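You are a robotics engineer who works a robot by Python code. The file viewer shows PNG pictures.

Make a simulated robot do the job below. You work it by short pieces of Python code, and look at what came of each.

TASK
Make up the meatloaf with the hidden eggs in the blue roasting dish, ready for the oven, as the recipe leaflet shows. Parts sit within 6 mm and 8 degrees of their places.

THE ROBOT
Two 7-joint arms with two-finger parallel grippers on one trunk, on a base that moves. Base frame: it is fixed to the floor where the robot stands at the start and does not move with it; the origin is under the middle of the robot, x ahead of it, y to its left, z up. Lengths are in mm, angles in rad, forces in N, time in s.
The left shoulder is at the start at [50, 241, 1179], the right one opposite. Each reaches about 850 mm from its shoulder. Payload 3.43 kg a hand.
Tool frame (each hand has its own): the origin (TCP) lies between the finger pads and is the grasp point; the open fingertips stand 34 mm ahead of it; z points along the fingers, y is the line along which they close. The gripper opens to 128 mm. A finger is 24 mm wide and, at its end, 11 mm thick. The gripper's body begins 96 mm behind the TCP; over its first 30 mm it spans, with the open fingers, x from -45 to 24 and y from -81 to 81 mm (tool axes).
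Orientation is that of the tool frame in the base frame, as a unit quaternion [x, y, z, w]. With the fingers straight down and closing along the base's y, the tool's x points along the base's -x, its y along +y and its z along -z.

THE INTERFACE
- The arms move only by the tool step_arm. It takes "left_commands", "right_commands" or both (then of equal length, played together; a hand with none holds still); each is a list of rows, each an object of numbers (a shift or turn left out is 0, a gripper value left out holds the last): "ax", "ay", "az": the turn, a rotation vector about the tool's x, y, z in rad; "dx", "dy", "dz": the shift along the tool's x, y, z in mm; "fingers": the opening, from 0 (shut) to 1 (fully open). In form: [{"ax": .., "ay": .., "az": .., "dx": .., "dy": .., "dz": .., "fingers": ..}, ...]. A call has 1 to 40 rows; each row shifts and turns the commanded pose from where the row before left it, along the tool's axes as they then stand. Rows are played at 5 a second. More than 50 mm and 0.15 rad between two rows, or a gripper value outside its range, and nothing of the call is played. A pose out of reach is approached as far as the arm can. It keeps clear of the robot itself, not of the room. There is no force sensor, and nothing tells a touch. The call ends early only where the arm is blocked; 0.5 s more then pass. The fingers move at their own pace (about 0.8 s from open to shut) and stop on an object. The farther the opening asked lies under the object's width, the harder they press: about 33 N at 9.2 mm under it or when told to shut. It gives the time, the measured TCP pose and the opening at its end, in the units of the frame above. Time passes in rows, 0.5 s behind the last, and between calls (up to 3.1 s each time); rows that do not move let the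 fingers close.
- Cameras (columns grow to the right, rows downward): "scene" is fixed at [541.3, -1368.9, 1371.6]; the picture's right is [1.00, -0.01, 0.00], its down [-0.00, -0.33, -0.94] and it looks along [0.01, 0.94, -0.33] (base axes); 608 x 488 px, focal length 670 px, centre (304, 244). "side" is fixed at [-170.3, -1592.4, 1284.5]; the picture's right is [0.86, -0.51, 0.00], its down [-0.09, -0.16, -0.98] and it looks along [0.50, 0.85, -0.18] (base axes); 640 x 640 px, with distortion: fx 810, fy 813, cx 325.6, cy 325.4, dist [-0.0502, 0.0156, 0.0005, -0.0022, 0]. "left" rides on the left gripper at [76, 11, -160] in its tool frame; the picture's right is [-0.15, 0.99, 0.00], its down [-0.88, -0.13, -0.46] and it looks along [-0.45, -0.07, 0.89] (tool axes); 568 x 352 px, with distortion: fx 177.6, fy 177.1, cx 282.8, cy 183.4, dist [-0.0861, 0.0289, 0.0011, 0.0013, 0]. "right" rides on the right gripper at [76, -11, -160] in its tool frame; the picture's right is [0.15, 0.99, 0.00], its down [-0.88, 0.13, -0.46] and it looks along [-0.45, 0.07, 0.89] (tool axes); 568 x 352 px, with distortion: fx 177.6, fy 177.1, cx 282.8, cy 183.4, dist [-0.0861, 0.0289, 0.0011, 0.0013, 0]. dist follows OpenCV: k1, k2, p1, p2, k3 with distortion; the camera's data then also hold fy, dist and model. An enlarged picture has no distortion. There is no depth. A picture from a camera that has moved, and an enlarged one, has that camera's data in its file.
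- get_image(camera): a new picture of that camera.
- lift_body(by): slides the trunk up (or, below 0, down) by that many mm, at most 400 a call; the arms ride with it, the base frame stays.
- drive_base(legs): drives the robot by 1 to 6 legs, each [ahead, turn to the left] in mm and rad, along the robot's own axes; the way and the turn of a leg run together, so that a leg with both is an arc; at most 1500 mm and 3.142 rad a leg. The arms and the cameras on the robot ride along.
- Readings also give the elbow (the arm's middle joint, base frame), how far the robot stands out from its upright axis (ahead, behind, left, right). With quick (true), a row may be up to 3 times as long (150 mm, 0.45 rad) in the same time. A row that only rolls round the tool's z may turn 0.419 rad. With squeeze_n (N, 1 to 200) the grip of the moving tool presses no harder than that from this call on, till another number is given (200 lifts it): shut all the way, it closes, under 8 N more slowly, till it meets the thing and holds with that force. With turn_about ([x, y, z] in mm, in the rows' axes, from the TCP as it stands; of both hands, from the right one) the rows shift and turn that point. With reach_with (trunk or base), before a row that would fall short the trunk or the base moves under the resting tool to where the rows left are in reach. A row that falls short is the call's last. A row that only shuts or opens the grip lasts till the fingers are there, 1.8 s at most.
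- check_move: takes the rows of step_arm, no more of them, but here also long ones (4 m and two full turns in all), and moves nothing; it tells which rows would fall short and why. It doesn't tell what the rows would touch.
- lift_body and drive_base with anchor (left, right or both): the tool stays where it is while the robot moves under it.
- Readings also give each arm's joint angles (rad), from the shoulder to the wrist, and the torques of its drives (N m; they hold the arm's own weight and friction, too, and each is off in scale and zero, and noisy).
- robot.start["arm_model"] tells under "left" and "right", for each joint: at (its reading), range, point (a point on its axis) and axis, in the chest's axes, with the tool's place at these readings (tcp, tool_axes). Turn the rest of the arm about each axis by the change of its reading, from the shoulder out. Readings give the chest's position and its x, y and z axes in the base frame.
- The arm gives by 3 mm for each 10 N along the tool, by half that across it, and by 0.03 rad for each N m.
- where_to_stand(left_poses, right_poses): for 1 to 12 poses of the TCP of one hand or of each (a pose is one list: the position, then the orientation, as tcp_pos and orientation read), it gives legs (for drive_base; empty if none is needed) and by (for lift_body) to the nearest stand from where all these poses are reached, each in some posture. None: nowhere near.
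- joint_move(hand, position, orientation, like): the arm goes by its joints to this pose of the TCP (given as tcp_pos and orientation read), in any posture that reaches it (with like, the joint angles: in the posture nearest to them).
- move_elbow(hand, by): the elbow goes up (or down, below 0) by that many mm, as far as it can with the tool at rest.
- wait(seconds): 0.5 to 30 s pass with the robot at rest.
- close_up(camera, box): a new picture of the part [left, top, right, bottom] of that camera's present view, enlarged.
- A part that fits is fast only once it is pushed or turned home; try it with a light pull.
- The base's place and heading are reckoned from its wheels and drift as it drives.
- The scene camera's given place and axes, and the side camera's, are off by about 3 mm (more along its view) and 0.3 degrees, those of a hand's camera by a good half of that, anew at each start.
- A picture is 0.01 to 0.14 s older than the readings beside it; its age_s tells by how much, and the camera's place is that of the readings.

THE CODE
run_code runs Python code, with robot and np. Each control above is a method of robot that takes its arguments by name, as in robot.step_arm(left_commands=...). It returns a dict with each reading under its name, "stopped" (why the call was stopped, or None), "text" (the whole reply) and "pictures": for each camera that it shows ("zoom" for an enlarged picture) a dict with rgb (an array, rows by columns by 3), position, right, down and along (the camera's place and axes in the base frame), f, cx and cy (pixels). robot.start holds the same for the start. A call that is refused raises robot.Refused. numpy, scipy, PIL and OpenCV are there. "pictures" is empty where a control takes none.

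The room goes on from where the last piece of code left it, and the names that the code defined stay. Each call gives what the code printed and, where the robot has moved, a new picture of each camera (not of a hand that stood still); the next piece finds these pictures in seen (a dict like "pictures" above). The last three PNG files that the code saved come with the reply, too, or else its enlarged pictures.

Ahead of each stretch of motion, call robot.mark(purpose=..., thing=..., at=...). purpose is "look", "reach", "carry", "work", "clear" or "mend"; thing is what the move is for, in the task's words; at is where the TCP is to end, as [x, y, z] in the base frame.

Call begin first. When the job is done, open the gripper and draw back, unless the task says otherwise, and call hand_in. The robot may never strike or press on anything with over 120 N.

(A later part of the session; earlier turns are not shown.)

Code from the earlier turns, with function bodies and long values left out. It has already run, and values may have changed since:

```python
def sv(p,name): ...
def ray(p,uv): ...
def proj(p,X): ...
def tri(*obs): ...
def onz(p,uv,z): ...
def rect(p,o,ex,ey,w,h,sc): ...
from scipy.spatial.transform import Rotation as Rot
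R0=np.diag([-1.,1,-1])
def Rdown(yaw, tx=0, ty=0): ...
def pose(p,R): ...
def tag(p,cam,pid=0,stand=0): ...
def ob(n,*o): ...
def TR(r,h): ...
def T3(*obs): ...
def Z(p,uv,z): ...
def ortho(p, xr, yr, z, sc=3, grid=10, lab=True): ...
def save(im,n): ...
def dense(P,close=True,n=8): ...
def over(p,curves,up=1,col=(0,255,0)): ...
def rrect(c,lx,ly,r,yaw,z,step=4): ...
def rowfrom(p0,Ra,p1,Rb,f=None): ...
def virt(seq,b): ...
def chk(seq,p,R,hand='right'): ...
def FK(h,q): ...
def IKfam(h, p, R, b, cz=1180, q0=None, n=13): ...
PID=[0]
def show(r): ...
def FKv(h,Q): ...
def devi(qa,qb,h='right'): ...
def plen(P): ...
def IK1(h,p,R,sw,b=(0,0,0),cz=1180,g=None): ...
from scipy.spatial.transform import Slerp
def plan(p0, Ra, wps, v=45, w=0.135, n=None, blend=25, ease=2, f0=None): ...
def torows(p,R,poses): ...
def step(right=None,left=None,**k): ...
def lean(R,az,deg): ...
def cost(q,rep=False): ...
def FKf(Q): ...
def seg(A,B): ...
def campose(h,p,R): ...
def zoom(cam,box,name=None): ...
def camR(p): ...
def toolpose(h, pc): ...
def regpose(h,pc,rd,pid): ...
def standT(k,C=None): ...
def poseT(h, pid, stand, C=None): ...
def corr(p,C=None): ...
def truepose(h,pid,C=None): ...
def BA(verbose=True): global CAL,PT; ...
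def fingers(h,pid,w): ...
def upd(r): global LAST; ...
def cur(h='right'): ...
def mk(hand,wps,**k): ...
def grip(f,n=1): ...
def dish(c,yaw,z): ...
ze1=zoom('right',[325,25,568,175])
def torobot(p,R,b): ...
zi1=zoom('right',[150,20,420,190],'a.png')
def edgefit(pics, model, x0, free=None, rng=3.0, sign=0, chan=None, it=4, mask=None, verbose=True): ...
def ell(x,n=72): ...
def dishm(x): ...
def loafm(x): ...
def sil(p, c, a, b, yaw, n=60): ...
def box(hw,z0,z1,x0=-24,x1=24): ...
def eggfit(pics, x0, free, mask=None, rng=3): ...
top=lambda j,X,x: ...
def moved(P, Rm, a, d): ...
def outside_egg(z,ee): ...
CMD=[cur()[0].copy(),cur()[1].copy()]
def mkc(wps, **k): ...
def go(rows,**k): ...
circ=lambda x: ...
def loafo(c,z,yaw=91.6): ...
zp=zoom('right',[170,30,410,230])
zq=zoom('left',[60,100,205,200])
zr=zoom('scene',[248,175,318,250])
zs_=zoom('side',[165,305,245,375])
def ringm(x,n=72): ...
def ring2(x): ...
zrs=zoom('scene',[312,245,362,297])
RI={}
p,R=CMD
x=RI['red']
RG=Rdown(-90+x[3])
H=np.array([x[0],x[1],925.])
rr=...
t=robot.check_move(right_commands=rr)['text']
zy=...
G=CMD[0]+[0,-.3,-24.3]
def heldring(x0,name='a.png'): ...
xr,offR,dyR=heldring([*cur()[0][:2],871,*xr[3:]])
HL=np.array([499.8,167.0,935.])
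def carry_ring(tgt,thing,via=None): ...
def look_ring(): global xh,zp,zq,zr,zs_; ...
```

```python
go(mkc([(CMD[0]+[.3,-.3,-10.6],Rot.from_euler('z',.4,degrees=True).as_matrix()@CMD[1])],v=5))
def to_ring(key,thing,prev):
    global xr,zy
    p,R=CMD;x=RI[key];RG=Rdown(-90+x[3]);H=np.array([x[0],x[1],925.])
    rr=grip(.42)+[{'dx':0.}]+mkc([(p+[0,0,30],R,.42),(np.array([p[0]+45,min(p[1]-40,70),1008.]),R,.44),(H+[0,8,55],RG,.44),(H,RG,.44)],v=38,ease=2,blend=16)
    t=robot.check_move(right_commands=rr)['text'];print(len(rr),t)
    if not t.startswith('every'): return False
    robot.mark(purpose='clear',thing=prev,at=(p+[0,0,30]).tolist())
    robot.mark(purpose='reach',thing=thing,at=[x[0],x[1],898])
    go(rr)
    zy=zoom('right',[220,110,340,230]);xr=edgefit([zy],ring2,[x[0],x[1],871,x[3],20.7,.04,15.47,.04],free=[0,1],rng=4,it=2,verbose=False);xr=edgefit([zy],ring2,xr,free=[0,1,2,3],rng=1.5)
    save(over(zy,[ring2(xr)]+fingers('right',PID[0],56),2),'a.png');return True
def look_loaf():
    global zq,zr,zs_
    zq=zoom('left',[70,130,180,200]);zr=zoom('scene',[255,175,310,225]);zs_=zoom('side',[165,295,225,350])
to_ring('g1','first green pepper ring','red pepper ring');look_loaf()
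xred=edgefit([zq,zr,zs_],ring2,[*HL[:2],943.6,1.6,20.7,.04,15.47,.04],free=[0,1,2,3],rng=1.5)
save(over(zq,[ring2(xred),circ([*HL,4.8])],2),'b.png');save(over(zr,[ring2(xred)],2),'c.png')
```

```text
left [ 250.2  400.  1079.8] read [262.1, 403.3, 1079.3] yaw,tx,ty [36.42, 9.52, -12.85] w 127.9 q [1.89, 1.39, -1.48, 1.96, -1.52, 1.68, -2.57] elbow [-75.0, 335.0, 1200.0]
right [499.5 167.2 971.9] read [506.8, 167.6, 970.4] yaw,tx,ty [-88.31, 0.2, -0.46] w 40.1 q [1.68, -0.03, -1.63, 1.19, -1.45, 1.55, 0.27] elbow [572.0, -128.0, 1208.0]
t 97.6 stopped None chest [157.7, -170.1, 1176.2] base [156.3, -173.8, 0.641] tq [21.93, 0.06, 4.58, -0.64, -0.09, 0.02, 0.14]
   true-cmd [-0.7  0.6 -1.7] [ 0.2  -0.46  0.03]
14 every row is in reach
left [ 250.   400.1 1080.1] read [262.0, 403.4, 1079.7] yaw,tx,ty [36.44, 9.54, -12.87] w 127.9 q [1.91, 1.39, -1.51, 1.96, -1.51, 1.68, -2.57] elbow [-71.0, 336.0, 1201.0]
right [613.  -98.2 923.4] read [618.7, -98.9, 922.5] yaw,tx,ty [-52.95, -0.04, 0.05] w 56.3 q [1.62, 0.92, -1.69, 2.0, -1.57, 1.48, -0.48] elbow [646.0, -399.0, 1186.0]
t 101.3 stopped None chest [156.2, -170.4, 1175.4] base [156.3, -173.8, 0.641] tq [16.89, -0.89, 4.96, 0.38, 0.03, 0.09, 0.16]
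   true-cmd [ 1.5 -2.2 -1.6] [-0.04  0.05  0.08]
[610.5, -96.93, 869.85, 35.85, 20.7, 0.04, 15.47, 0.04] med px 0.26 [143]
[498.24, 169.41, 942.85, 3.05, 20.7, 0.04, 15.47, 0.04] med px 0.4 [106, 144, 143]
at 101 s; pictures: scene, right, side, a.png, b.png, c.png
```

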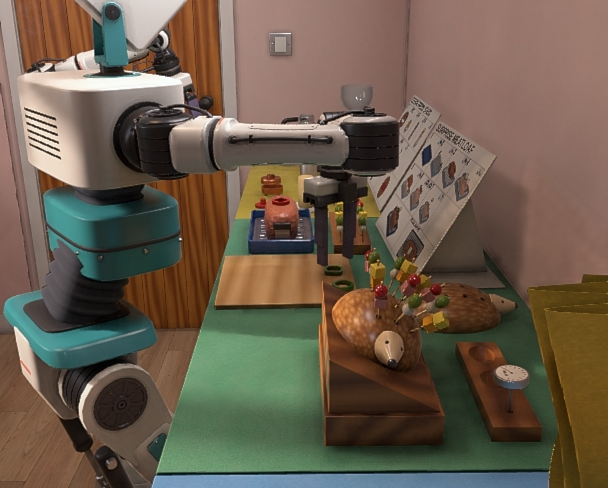

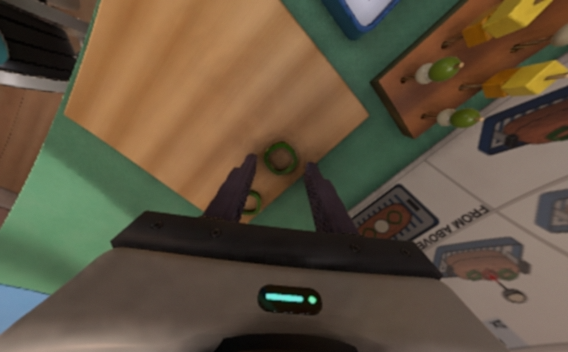

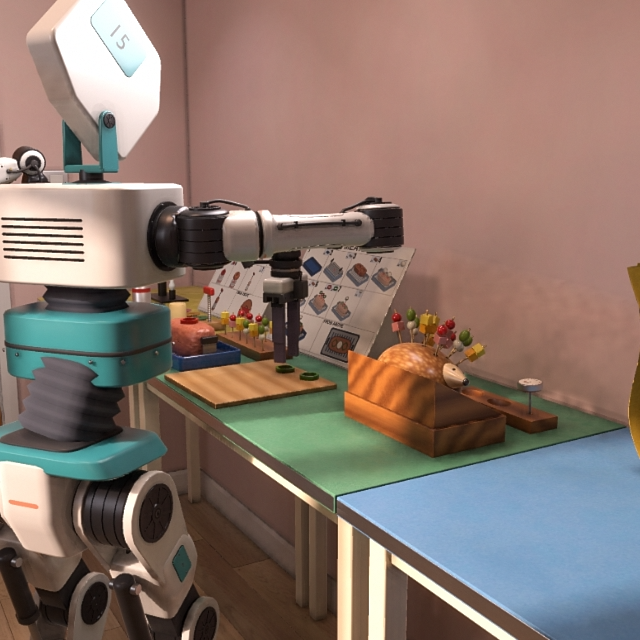

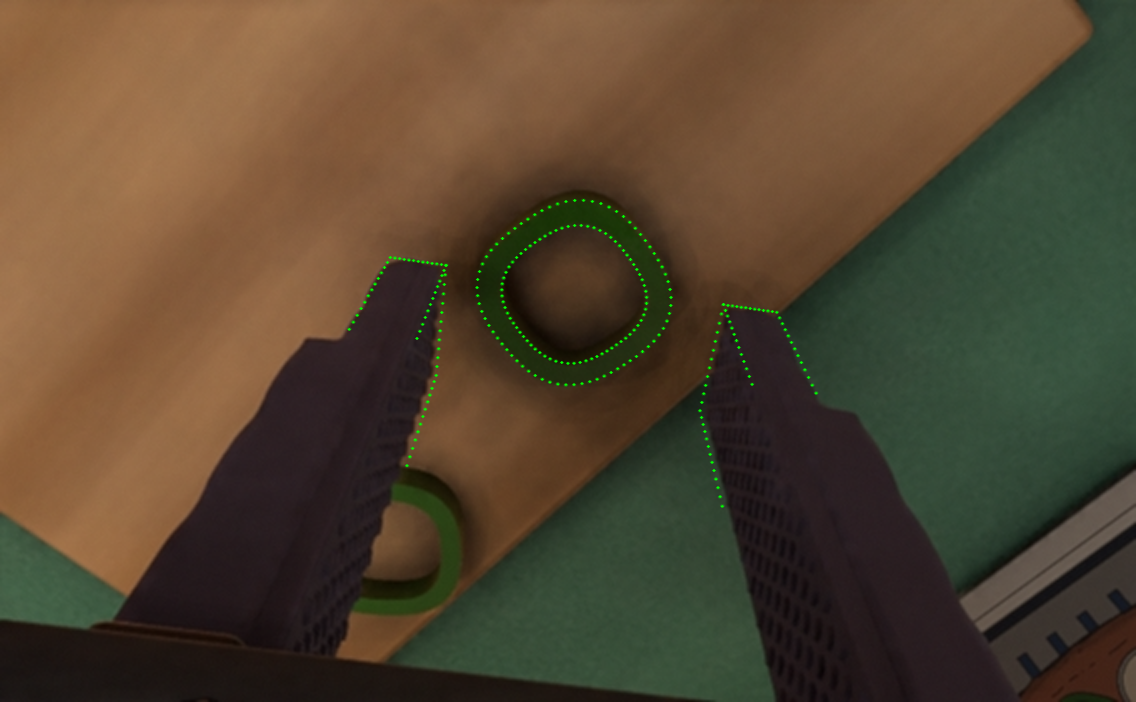

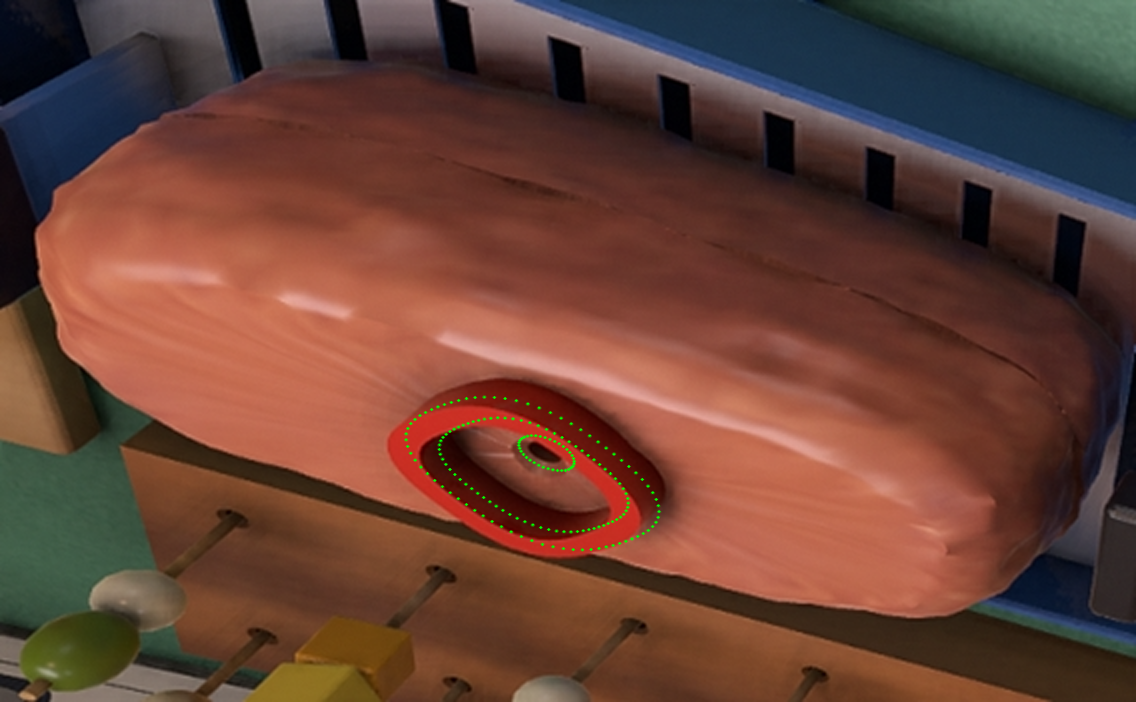

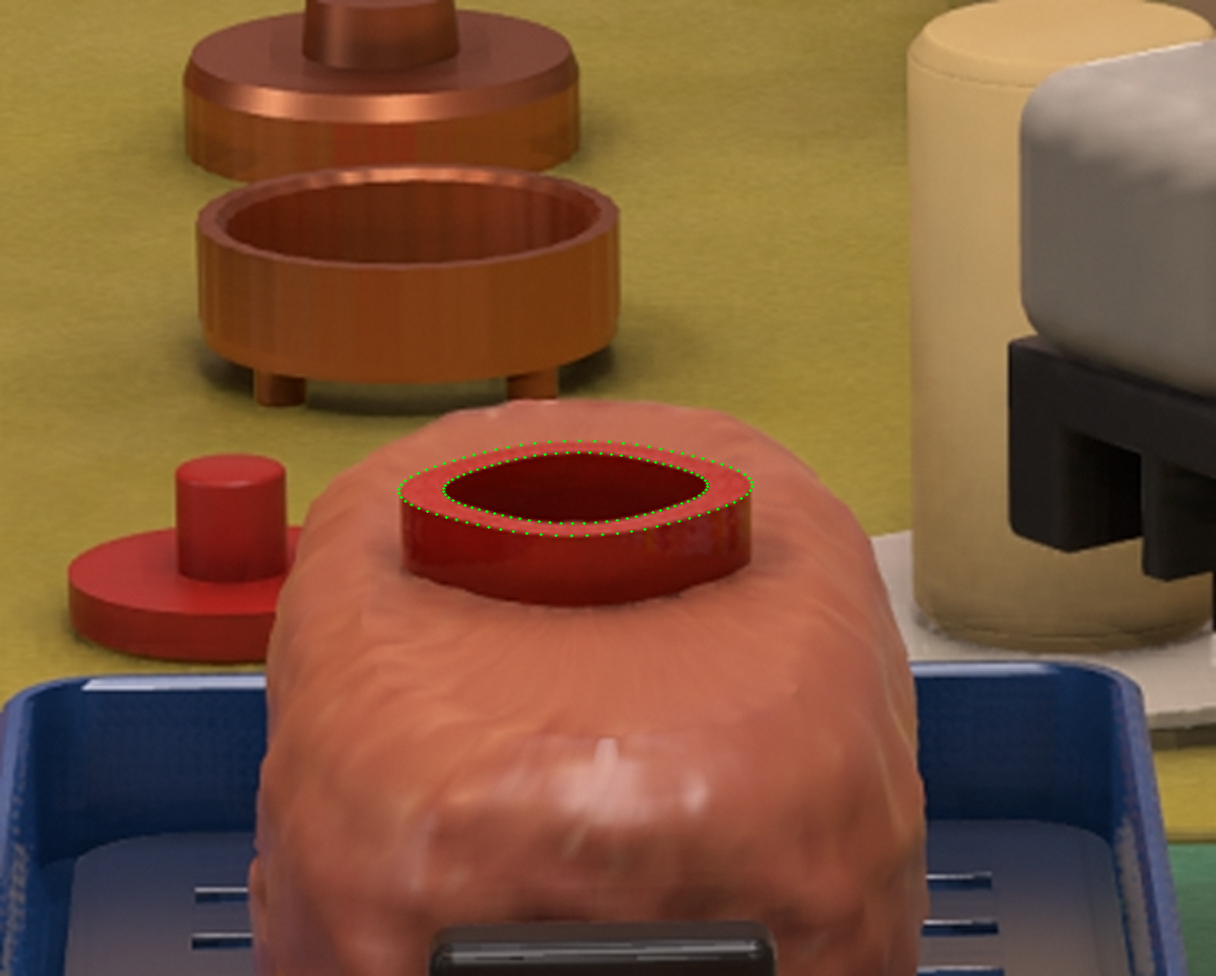

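```python
def pick_ring(name='a.png'):
    global xr,offR,dyR
    p,R=cur();e=(p-CMD[0]);G=np.array([xr[0]-.35*e[0],xr[1]-.35*e[1],CMD[0][2]+((xr[2]+870.8)/2+27.3-p[2])])
    r=go(mkc([(G+[0,0,10],Rdown(-90+xr[3])),(G,Rdown(-90+xr[3]))],v=9,blend=4)+grip(0),squeeze_n=10)
    xr,offR,dyR=heldring([*cur()[0][:2],xr[2],*xr[3:]],name)
    return 38<r['right_grip_width']<43 and abs(dyR)<8 and 24<offR[2]<30.5 and abs(offR[0])<5
uL=np.array([np.cos(np.radians(91.6)),np.sin(np.radians(91.6)),0])
if pick_ring():
    if carry_ring(HL+46.3*uL,'first green pepper ring'): look_ring()
```

```text
left [ 250.2  400.  1079.8] read [262.1, 403.3, 1079.3] yaw,tx,ty [36.42, 9.52, -12.85] w 127.9 q [1.91, 1.39, -1.51, 1.96, -1.51, 1.68, -2.57] elbow [-71.0, 336.0, 1201.0]
right [610.1 -95.  898.4] read [615.3, -96.3, 897.7] yaw,tx,ty [-53.96, 0.2, 0.08] w 40.6 q [1.57, 0.9, -1.71, 1.99, -1.63, 1.44, -0.45] elbow [646.0, -394.0, 1175.0]
t 104.3 stopped None chest [156.2, -170.4, 1175.5] base [156.3, -173.8, 0.641] tq [16.48, -0.58, 4.7, 0.51, -0.03, 0.05, 0.09]
   true-cmd [ 0.1  1.2 -0.8] [0.2  0.08 0.19]
[611.36, -96.67, 870.86, 36.61, 20.7, 0.04, 15.47, 0.04] med px 0.4 [141]
in hand [-2.2  0.  27.6] lobes vs hand 0.6
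15 every row is in reach [498.45780612 215.48836607 972.17467187]
left [ 250.3  400.  1079.7] read [262.2, 403.3, 1079.3] yaw,tx,ty [36.41, 9.53, -12.84] w 127.9 q [1.91, 1.39, -1.51, 1.96, -1.52, 1.68, -2.57] elbow [-72.0, 337.0, 1204.0]
right [497.2 215.7 982. ] read [506.4, 215.6, 982.0] yaw,tx,ty [-88.89, -0.03, -0.2] w 40.6 q [1.68, -0.23, -1.62, 0.82, -1.44, 1.59, 0.12] elbow [521.0, -84.0, 1208.0]
t 107.7 stopped None chest [157.1, -170.6, 1176.5] base [156.3, -173.8, 0.641] tq [22.79, 0.57, 3.63, -0.67, -0.11, 0.02, 0.15]
   true-cmd [-1.3  0.2 -2.2] [-0.03 -0.2   0.08]
[497.2, 213.51, 954.41, 0.35, 20.7, 0.04, 15.47, 0.04] med px 0.26 [132]
at 108 s; pictures: scene, right, side, a.png, b.png, c.png
```

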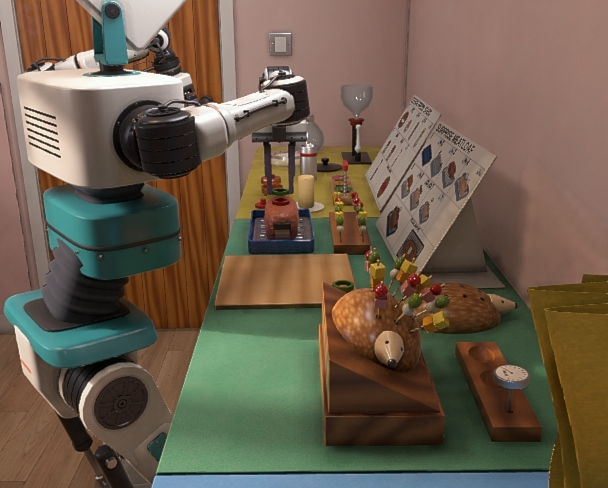

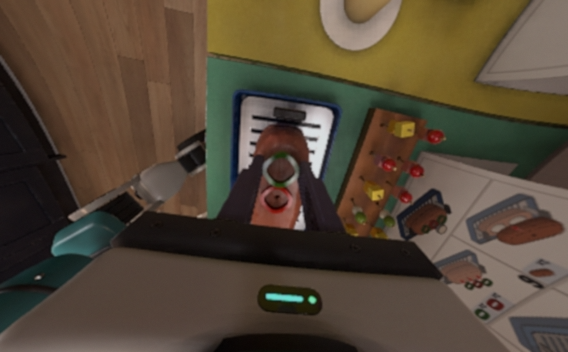

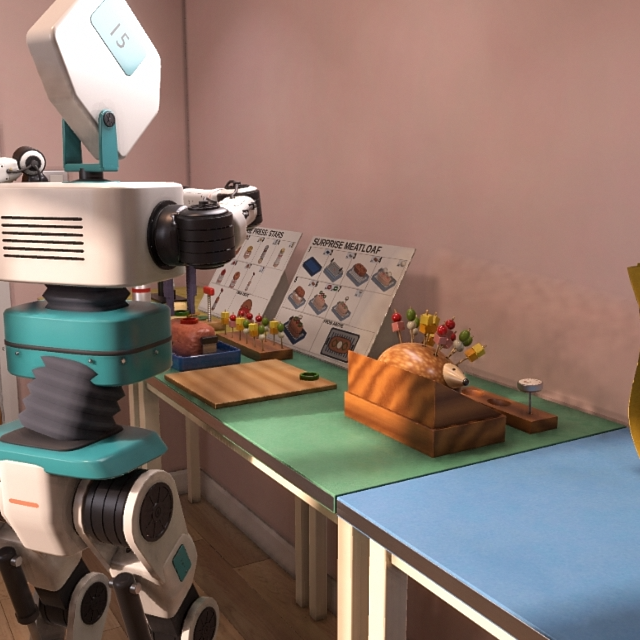

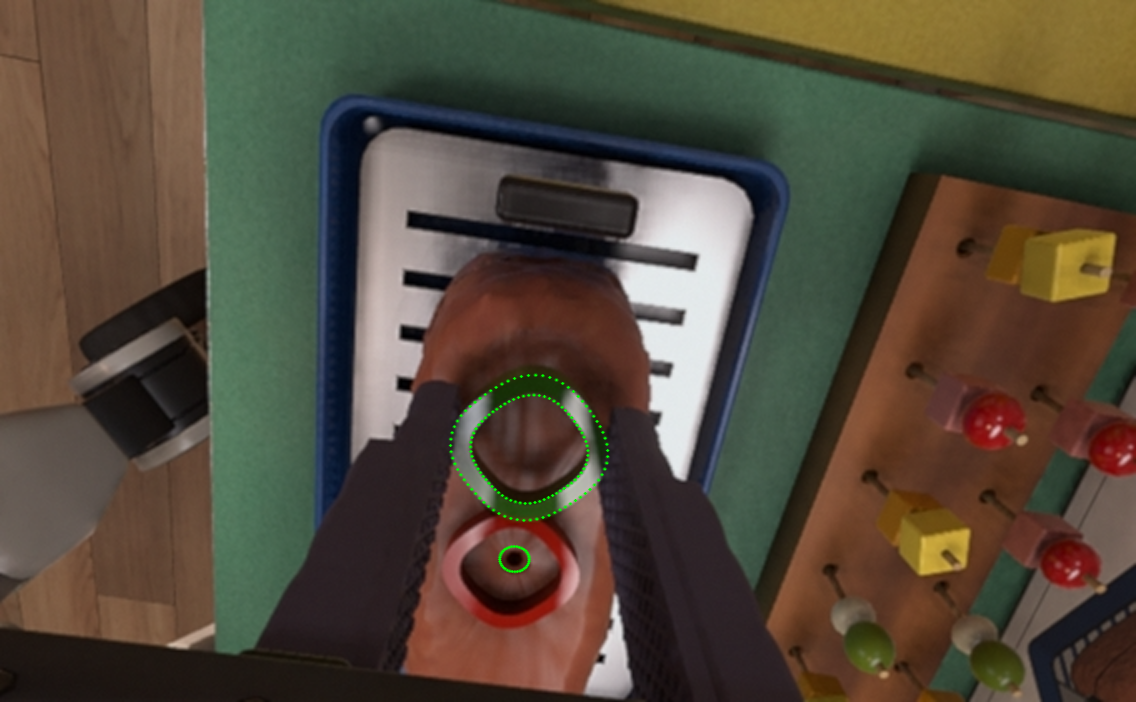

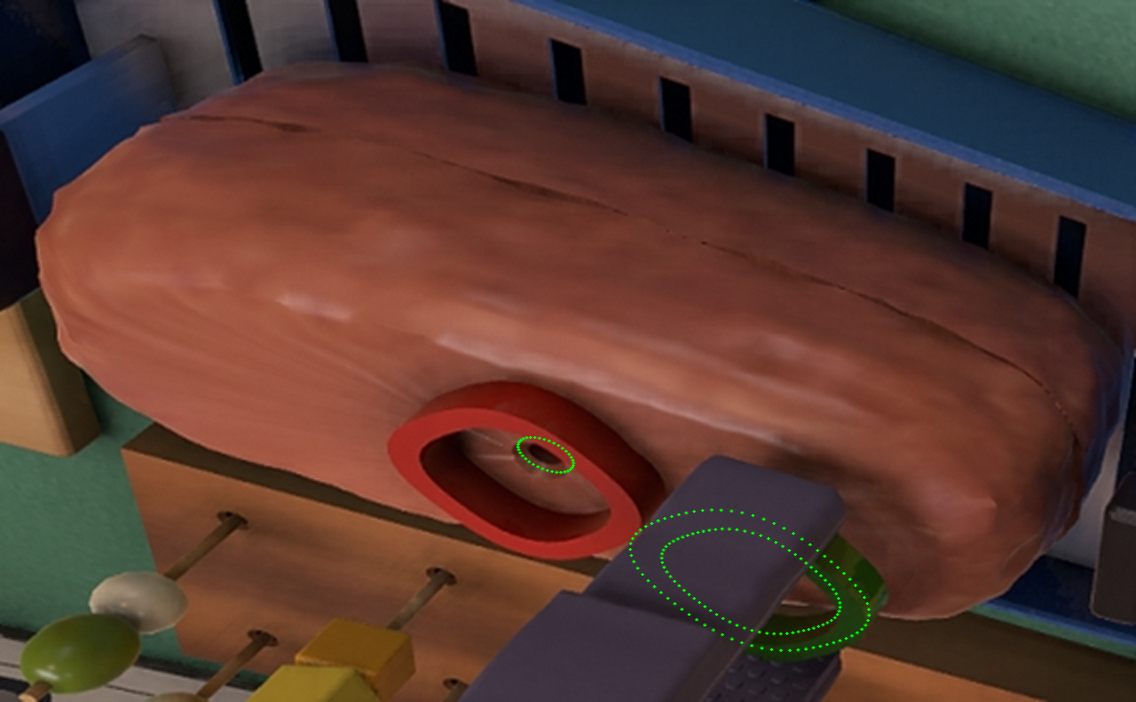

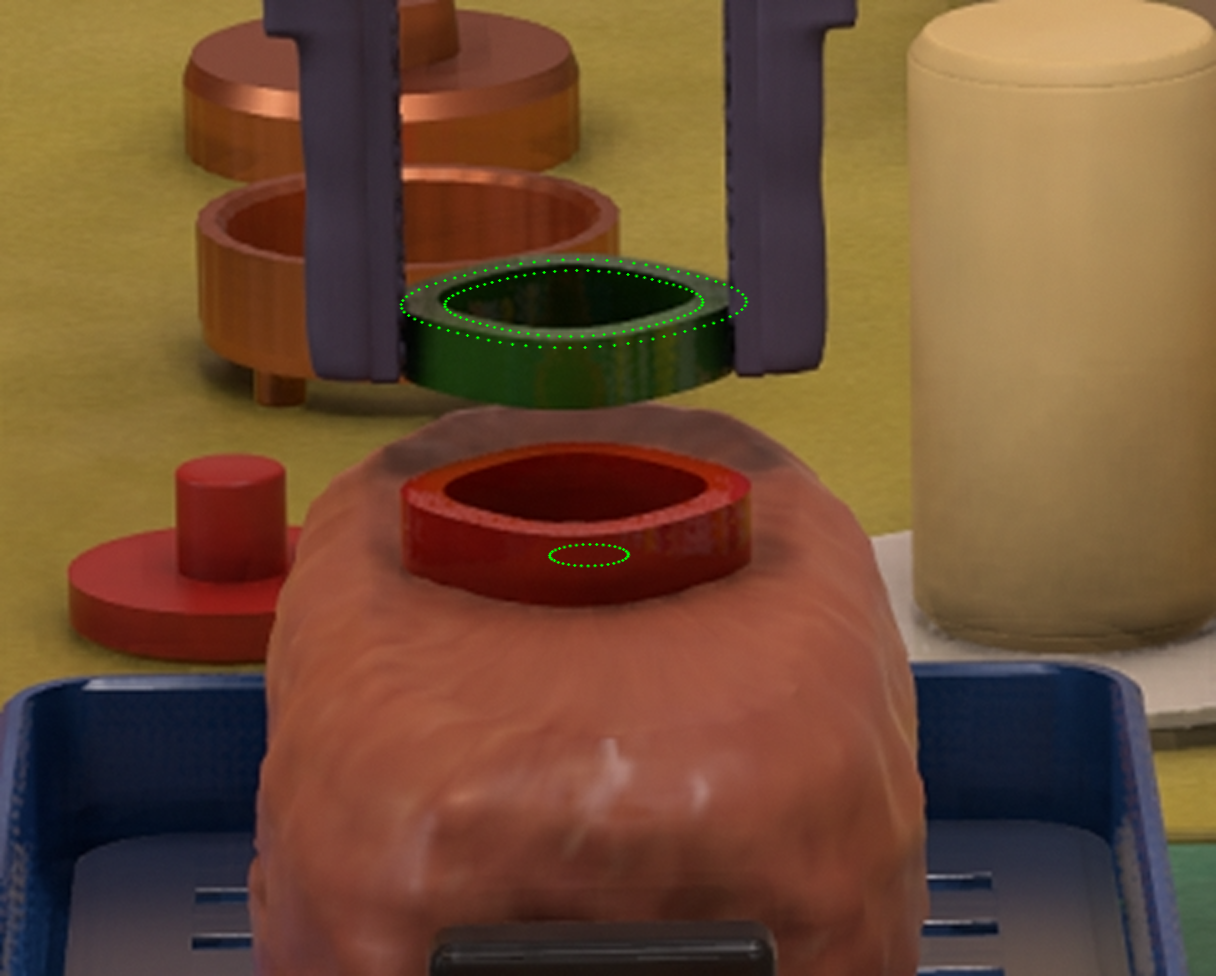

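```python
xred=edgefit([zp],ring2,[*HL[:2],943.8,1.6,20.7,.04,15.47,.04],free=[0,1,3],rng=1.5)
gap=np.linalg.norm(xh[:2]-xred[:2])-43.05;print('gap',gap)
if 2<gap<4.5:
    go(mkc([(CMD[0]+[1.1,0,-11.2],Rot.from_euler('z',1.1,degrees=True).as_matrix()@CMD[1])],v=5))
    to_ring('g2','second green pepper ring','first green pepper ring');look_loaf()
    sv(zq,'b.png');sv(zr,'c.png')
```

```text
[498.94, 167.21, 943.8, 1.39, 20.7, 0.04, 15.47, 0.04] med px 0.14 [134]
gap 3.288891087992134
left [ 250.2  400.  1079.7] read [262.1, 403.3, 1079.3] yaw,tx,ty [36.43, 9.52, -12.85] w 127.9 q [1.91, 1.39, -1.51, 1.96, -1.52, 1.68, -2.57] elbow [-71.0, 336.0, 1204.0]
right [498.3 215.1 971.2] read [505.2, 216.9, 970.4] yaw,tx,ty [-87.79, 0.11, -0.26] w 40.6 q [1.66, -0.23, -1.63, 0.83, -1.45, 1.57, 0.1] elbow [525.0, -84.0, 1204.0]
t 109.0 stopped None chest [157.1, -170.7, 1176.5] base [156.3, -173.8, 0.641] tq [23.31, -0.26, 3.61, -1.31, -0.01, 0.13, 0.1]
   true-cmd [-1.2 -0.4 -1.8] [ 0.11 -0.26  0.08]
17 every row is in reach
left [ 250.2  400.  1079.8] read [262.1, 403.4, 1079.3] yaw,tx,ty [36.43, 9.52, -12.85] w 127.9 q [1.91, 1.39, -1.51, 1.96, -1.51, 1.68, -2.57] elbow [-69.0, 336.0, 1202.0]
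right [ 624.3 -176.8  924.2] read [628.7, -178.0, 922.2] yaw,tx,ty [-92.41, -0.01, -0.02] w 56.4 q [1.63, 1.19, -1.7, 2.14, -1.59, 1.5, 0.08] elbow [614.0, -477.0, 1178.0]
t 113.3 stopped None chest [156.5, -171.0, 1175.2] base [156.3, -173.8, 0.641] tq [13.45, -1.2, 4.78, 0.79, -0.11, 0.05, 0.16]
   true-cmd [-1.   0.4 -0.8] [-0.01 -0.02  0.25]
[624.44, -177.89, 870.4, -3.0, 20.7, 0.04, 15.47, 0.04] med px 0.25 [143]
at 113 s; pictures: scene, right, side, a.png, b.png, c.png
```

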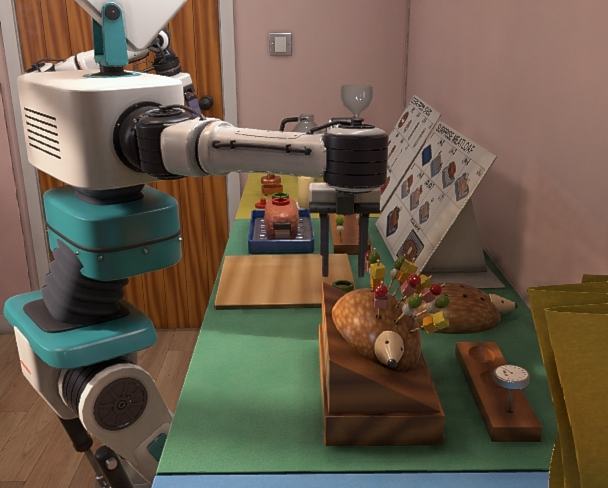

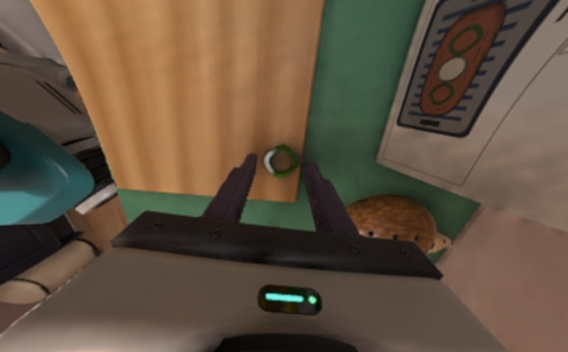

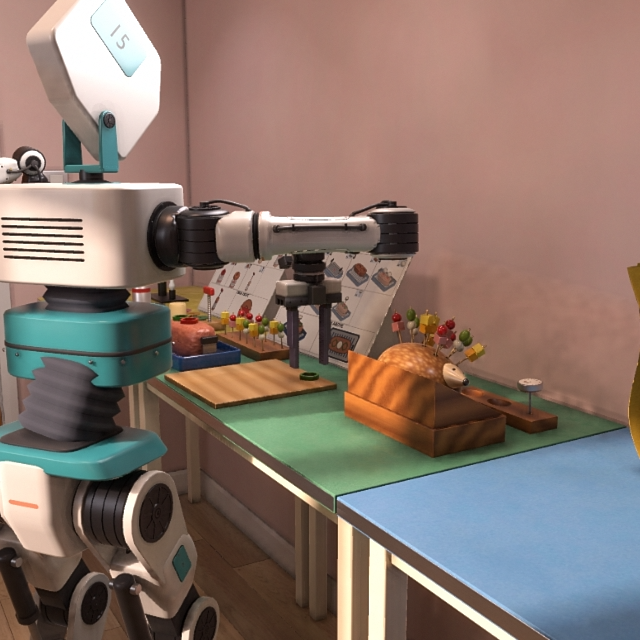

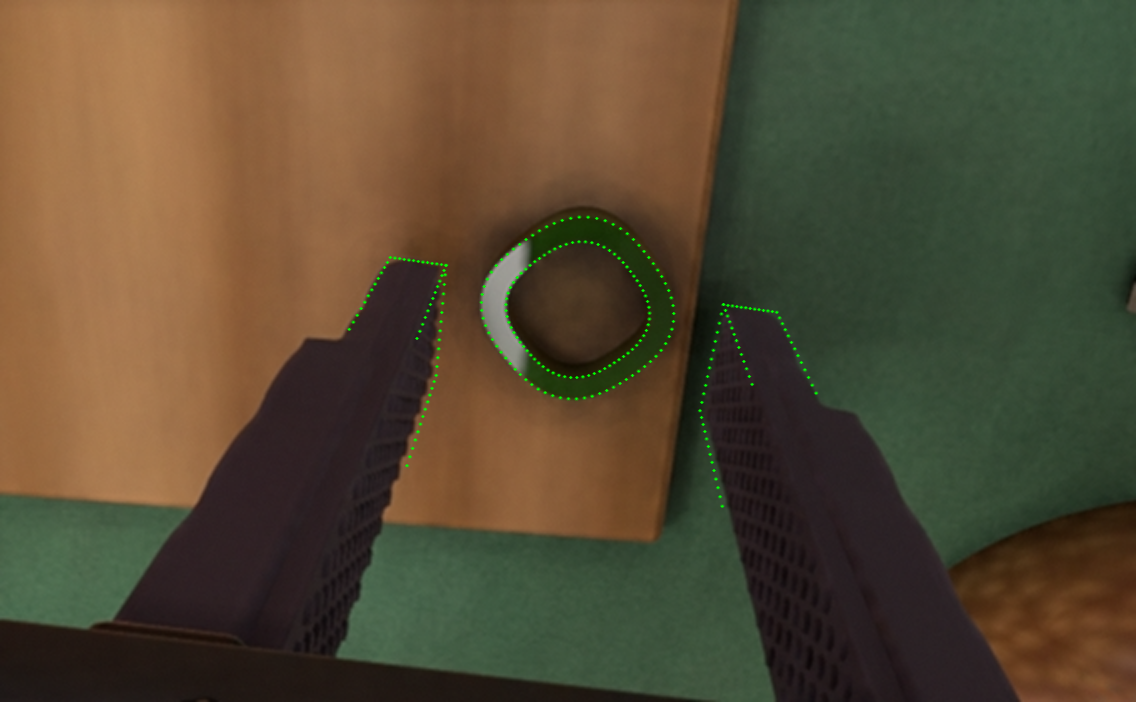

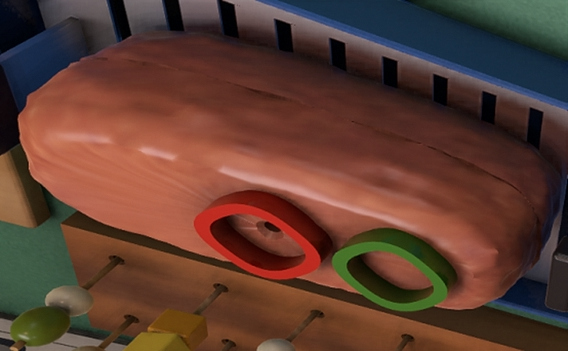

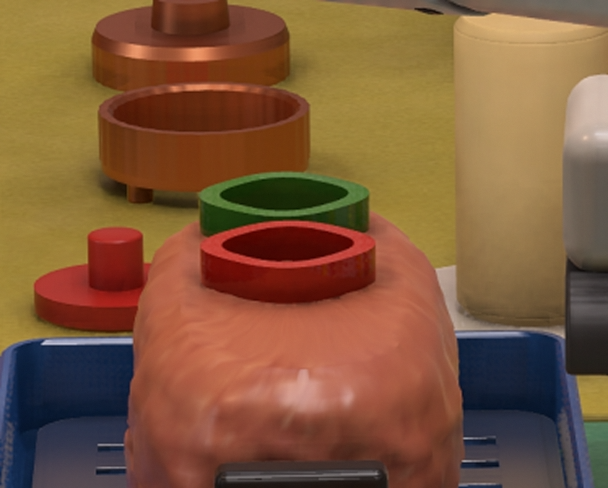

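```python
zlf=zoom('right',[395,0,568,145])
if pick_ring():
    if carry_ring(HL-46.3*uL,'second green pepper ring'):
        look_ring()
        xred=edgefit([zp],ring2,[*HL[:2],943.8,1.6,20.7,.04,15.47,.04],free=[0,1,3],rng=2)
        xg1=edgefit([zp],ring2,[*(HL+46.3*uL)[:2],943.8,1.6,20.7,.04,15.47,.04],free=[0,1,3],rng=2)
        print('gap',np.linalg.norm(xh[:2]-xred[:2])-43.05,np.linalg.norm(xg1[:2]-xred[:2]))
        save(over(zp,[ring2(xh),ring2(xred),ring2(xg1),circ([*HL,4.8])],2),'a.png')
```

```text
left [ 250.2  400.  1079.7] read [262.1, 403.3, 1079.3] yaw,tx,ty [36.42, 9.52, -12.85] w 127.9 q [1.91, 1.39, -1.51, 1.96, -1.51, 1.68, -2.57] elbow [-69.0, 336.0, 1202.0]
right [ 622.2 -177.8  897. ] read [626.8, -179.6, 895.7] yaw,tx,ty [-92.89, -0.05, 0.06] w 40.6 q [1.57, 1.18, -1.72, 2.14, -1.65, 1.44, 0.1] elbow [616.0, -476.0, 1172.0]
t 116.3 stopped None chest [156.5, -171.1, 1175.2] base [156.3, -173.8, 0.641] tq [13.87, -0.61, 4.67, 0.67, 0.01, 0.13, 0.1]
   true-cmd [-2.6  0.2 -1.7] [-0.05  0.06  0.11]
[622.05, -178.4, 870.21, -2.19, 20.7, 0.04, 15.47, 0.04] med px 0.27 [137]
in hand [-0.6 -0.1 26.7] lobes vs hand 0.7
15 every row is in reach [501.15375857 121.28775576 971.34864147]
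left [ 250.2  400.  1079.6] read [262.2, 403.4, 1079.3] yaw,tx,ty [36.42, 9.52, -12.84] w 127.9 q [1.91, 1.39, -1.5, 1.96, -1.51, 1.69, -2.57] elbow [-68.0, 338.0, 1201.0]
right [498.3 121.8 980.2] read [507.0, 121.2, 978.5] yaw,tx,ty [-89.03, -0.07, 0.03] w 40.6 q [1.71, 0.12, -1.62, 1.43, -1.42, 1.56, 0.37] elbow [600.0, -162.0, 1216.0]
t 119.7 stopped None chest [156.4, -170.7, 1172.8] base [156.3, -173.8, 0.641] tq [21.78, -0.04, 5.12, -0.59, -0.11, 0.02, 0.09]
   true-cmd [-2.9  0.5 -3.2] [-0.07  0.03  0.07]
[498.15, 121.27, 953.44, 1.52, 20.7, 0.04, 15.47, 0.04] med px 0.26 [138]
[499.05, 168.52, 943.8, 1.93, 20.7, 0.04, 15.47, 0.04] med px 0.25 [143]
[497.28, 215.64, 943.8, 1.98, 20.7, 0.04, 15.47, 0.04] med px 0.24 [93]
gap 4.215787229401833 47.15322874133984
at 120 s; pictures: scene, right, side, b.png, c.png, a.png
```

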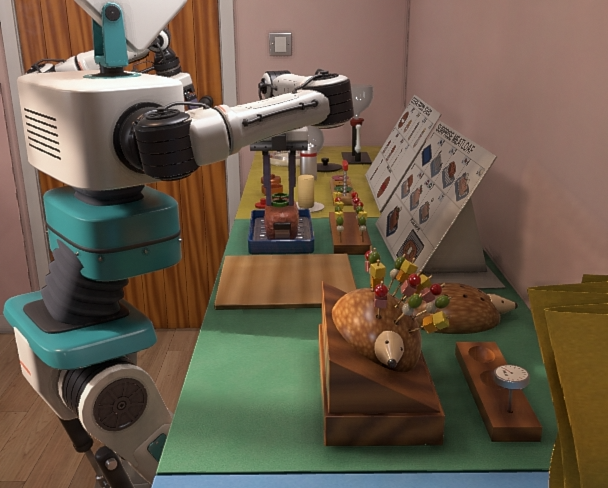

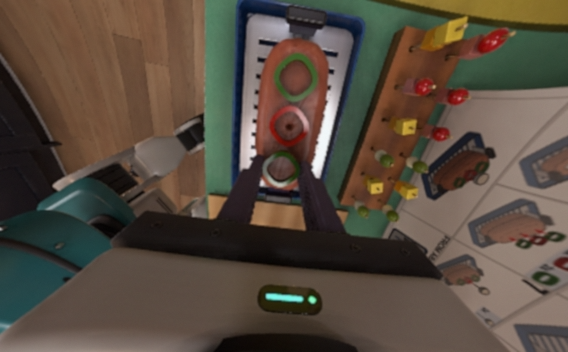

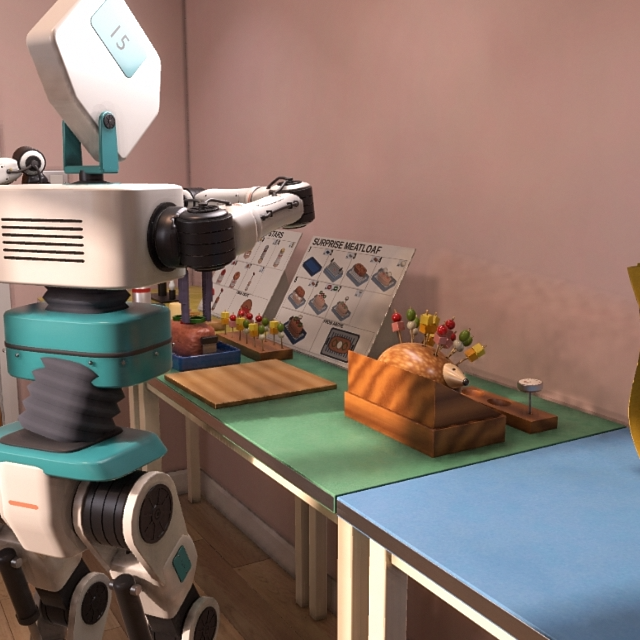

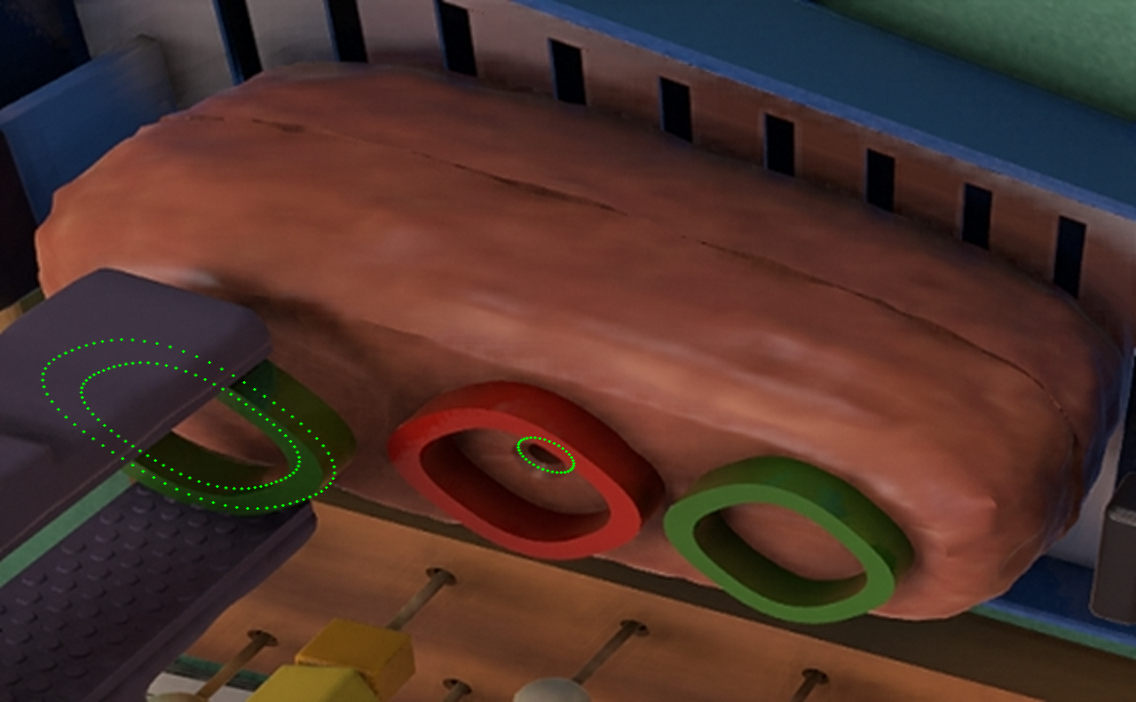

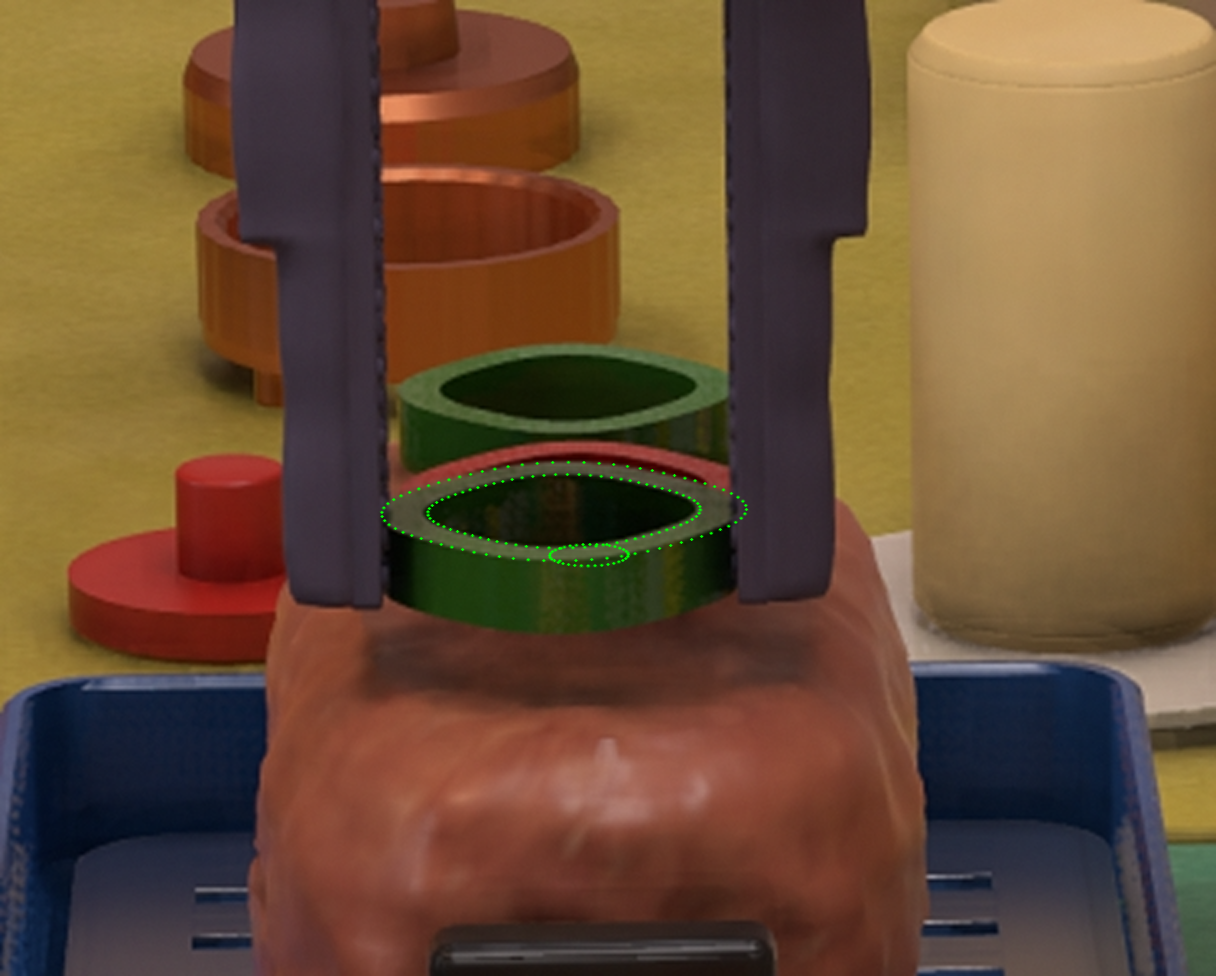

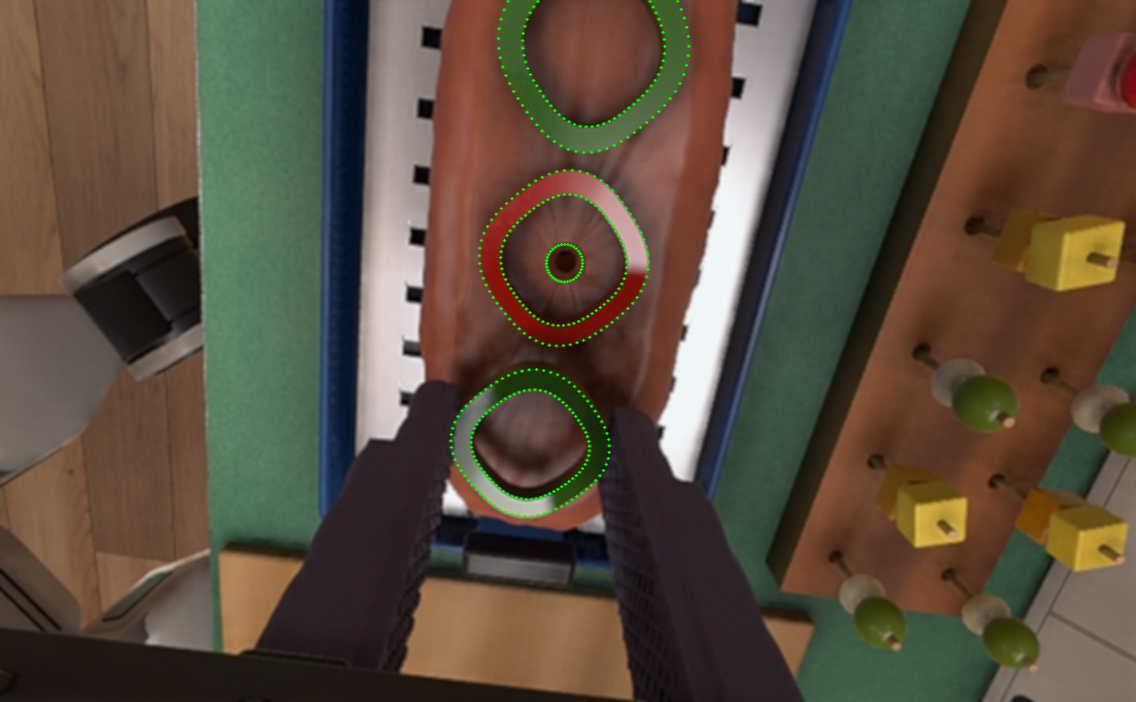

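```python
go(mkc([(CMD[0]+[2.0,0.9,-3],CMD[1]),(CMD[0]+[2.0,0.9,-10.6],CMD[1])],v=4,blend=1))
zt1=zoom('scene',[480,350,545,420]);zt2=zoom('side',[500,365,562,425])
dial=edgefit([zt1,zt2],lambda x:x[:3]+Rot.from_rotvec(np.radians([x[4],x[5],0])).apply(ell([0,0,0,x[3],x[3],0])),[812.1,-616.4,929.7,18.5,0,-3],rng=1.2)
p,R=CMD;RT=Rdown(-90);H=np.array([815,-617,980.])
rr=grip(.42)+[{'dx':0.}]+mkc([(p+[0,0,32],R,.42),(np.array([560,30,1020.]),R,.47),(np.array([817,-400,1035.]),RT,.47),(H+[1,10,40],RT,.47),(H,RT,.47)],v=45,ease=2,blend=20)
t=robot.check_move(right_commands=rr+torows(H,RT,[(H+[0,0,-35],RT,None),(H+[0,0,60],RT,None)]))['text'];print(len(rr),t)
if t.startswith('every'):
    robot.mark(purpose='clear',thing='second green pepper ring',at=(p+[0,0,32]).tolist())
    robot.mark(purpose='reach',thing='thermometer',at=[815,-617,946])
    go(rr);look_loaf();sv(zq,'b.png')
    zy=zoom('right',[215,100,350,230],'a.png');zx=zoom('side',[480,330,580,430],'c.png')
```

```text
left [ 250.2  400.  1079.6] read [262.2, 403.3, 1079.3] yaw,tx,ty [36.43, 9.52, -12.85] w 127.9 q [1.91, 1.39, -1.5, 1.96, -1.51, 1.69, -2.57] elbow [-71.0, 335.0, 1198.0]
right [502.5 122.5 971.5] read [510.6, 123.0, 970.8] yaw,tx,ty [-89.13, 0.09, 0.07] w 40.6 q [1.7, 0.13, -1.64, 1.43, -1.44, 1.54, 0.36] elbow [599.0, -165.0, 1212.0]
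t 120.8 stopped None chest [156.4, -170.8, 1172.8] base [156.3, -173.8, 0.641] tq [21.6, 0.27, 5.21, -0.43, -0.01, 0.04, 0.04]
   true-cmd [-0.7  0.4 -1.3] [ 0.09  0.07 -0.03]
[812.07, -616.22, 929.59, 19.47, -0.33, -2.61] med px 0.32 [72, 72]
24 every row is in reach
left [ 250.2  400.  1079.8] read [262.2, 403.4, 1079.3] yaw,tx,ty [36.43, 9.52, -12.85] w 127.9 q [1.91, 1.39, -1.5, 1.96, -1.51, 1.69, -2.57] elbow [-72.0, 337.0, 1200.0]
right [ 814.7 -618.   976.9] read [812.1, -621.1, 975.7] yaw,tx,ty [-89.91, -0.0, -0.1] w 60.5 q [1.77, 1.68, -1.59, 1.01, -1.69, 1.71, -1.6] elbow [512.0, -590.0, 1173.0]
t 126.7 stopped None chest [156.4, -170.8, 1173.1] base [156.3, -173.8, 0.641] tq [5.16, -3.44, 4.54, 1.6, -0.08, 0.2, 0.18]
   true-cmd [-0.3 -1.  -3.1] [-0.   -0.1   0.09]
at 127 s; pictures: scene, right, side, b.png, a.png, c.png
```

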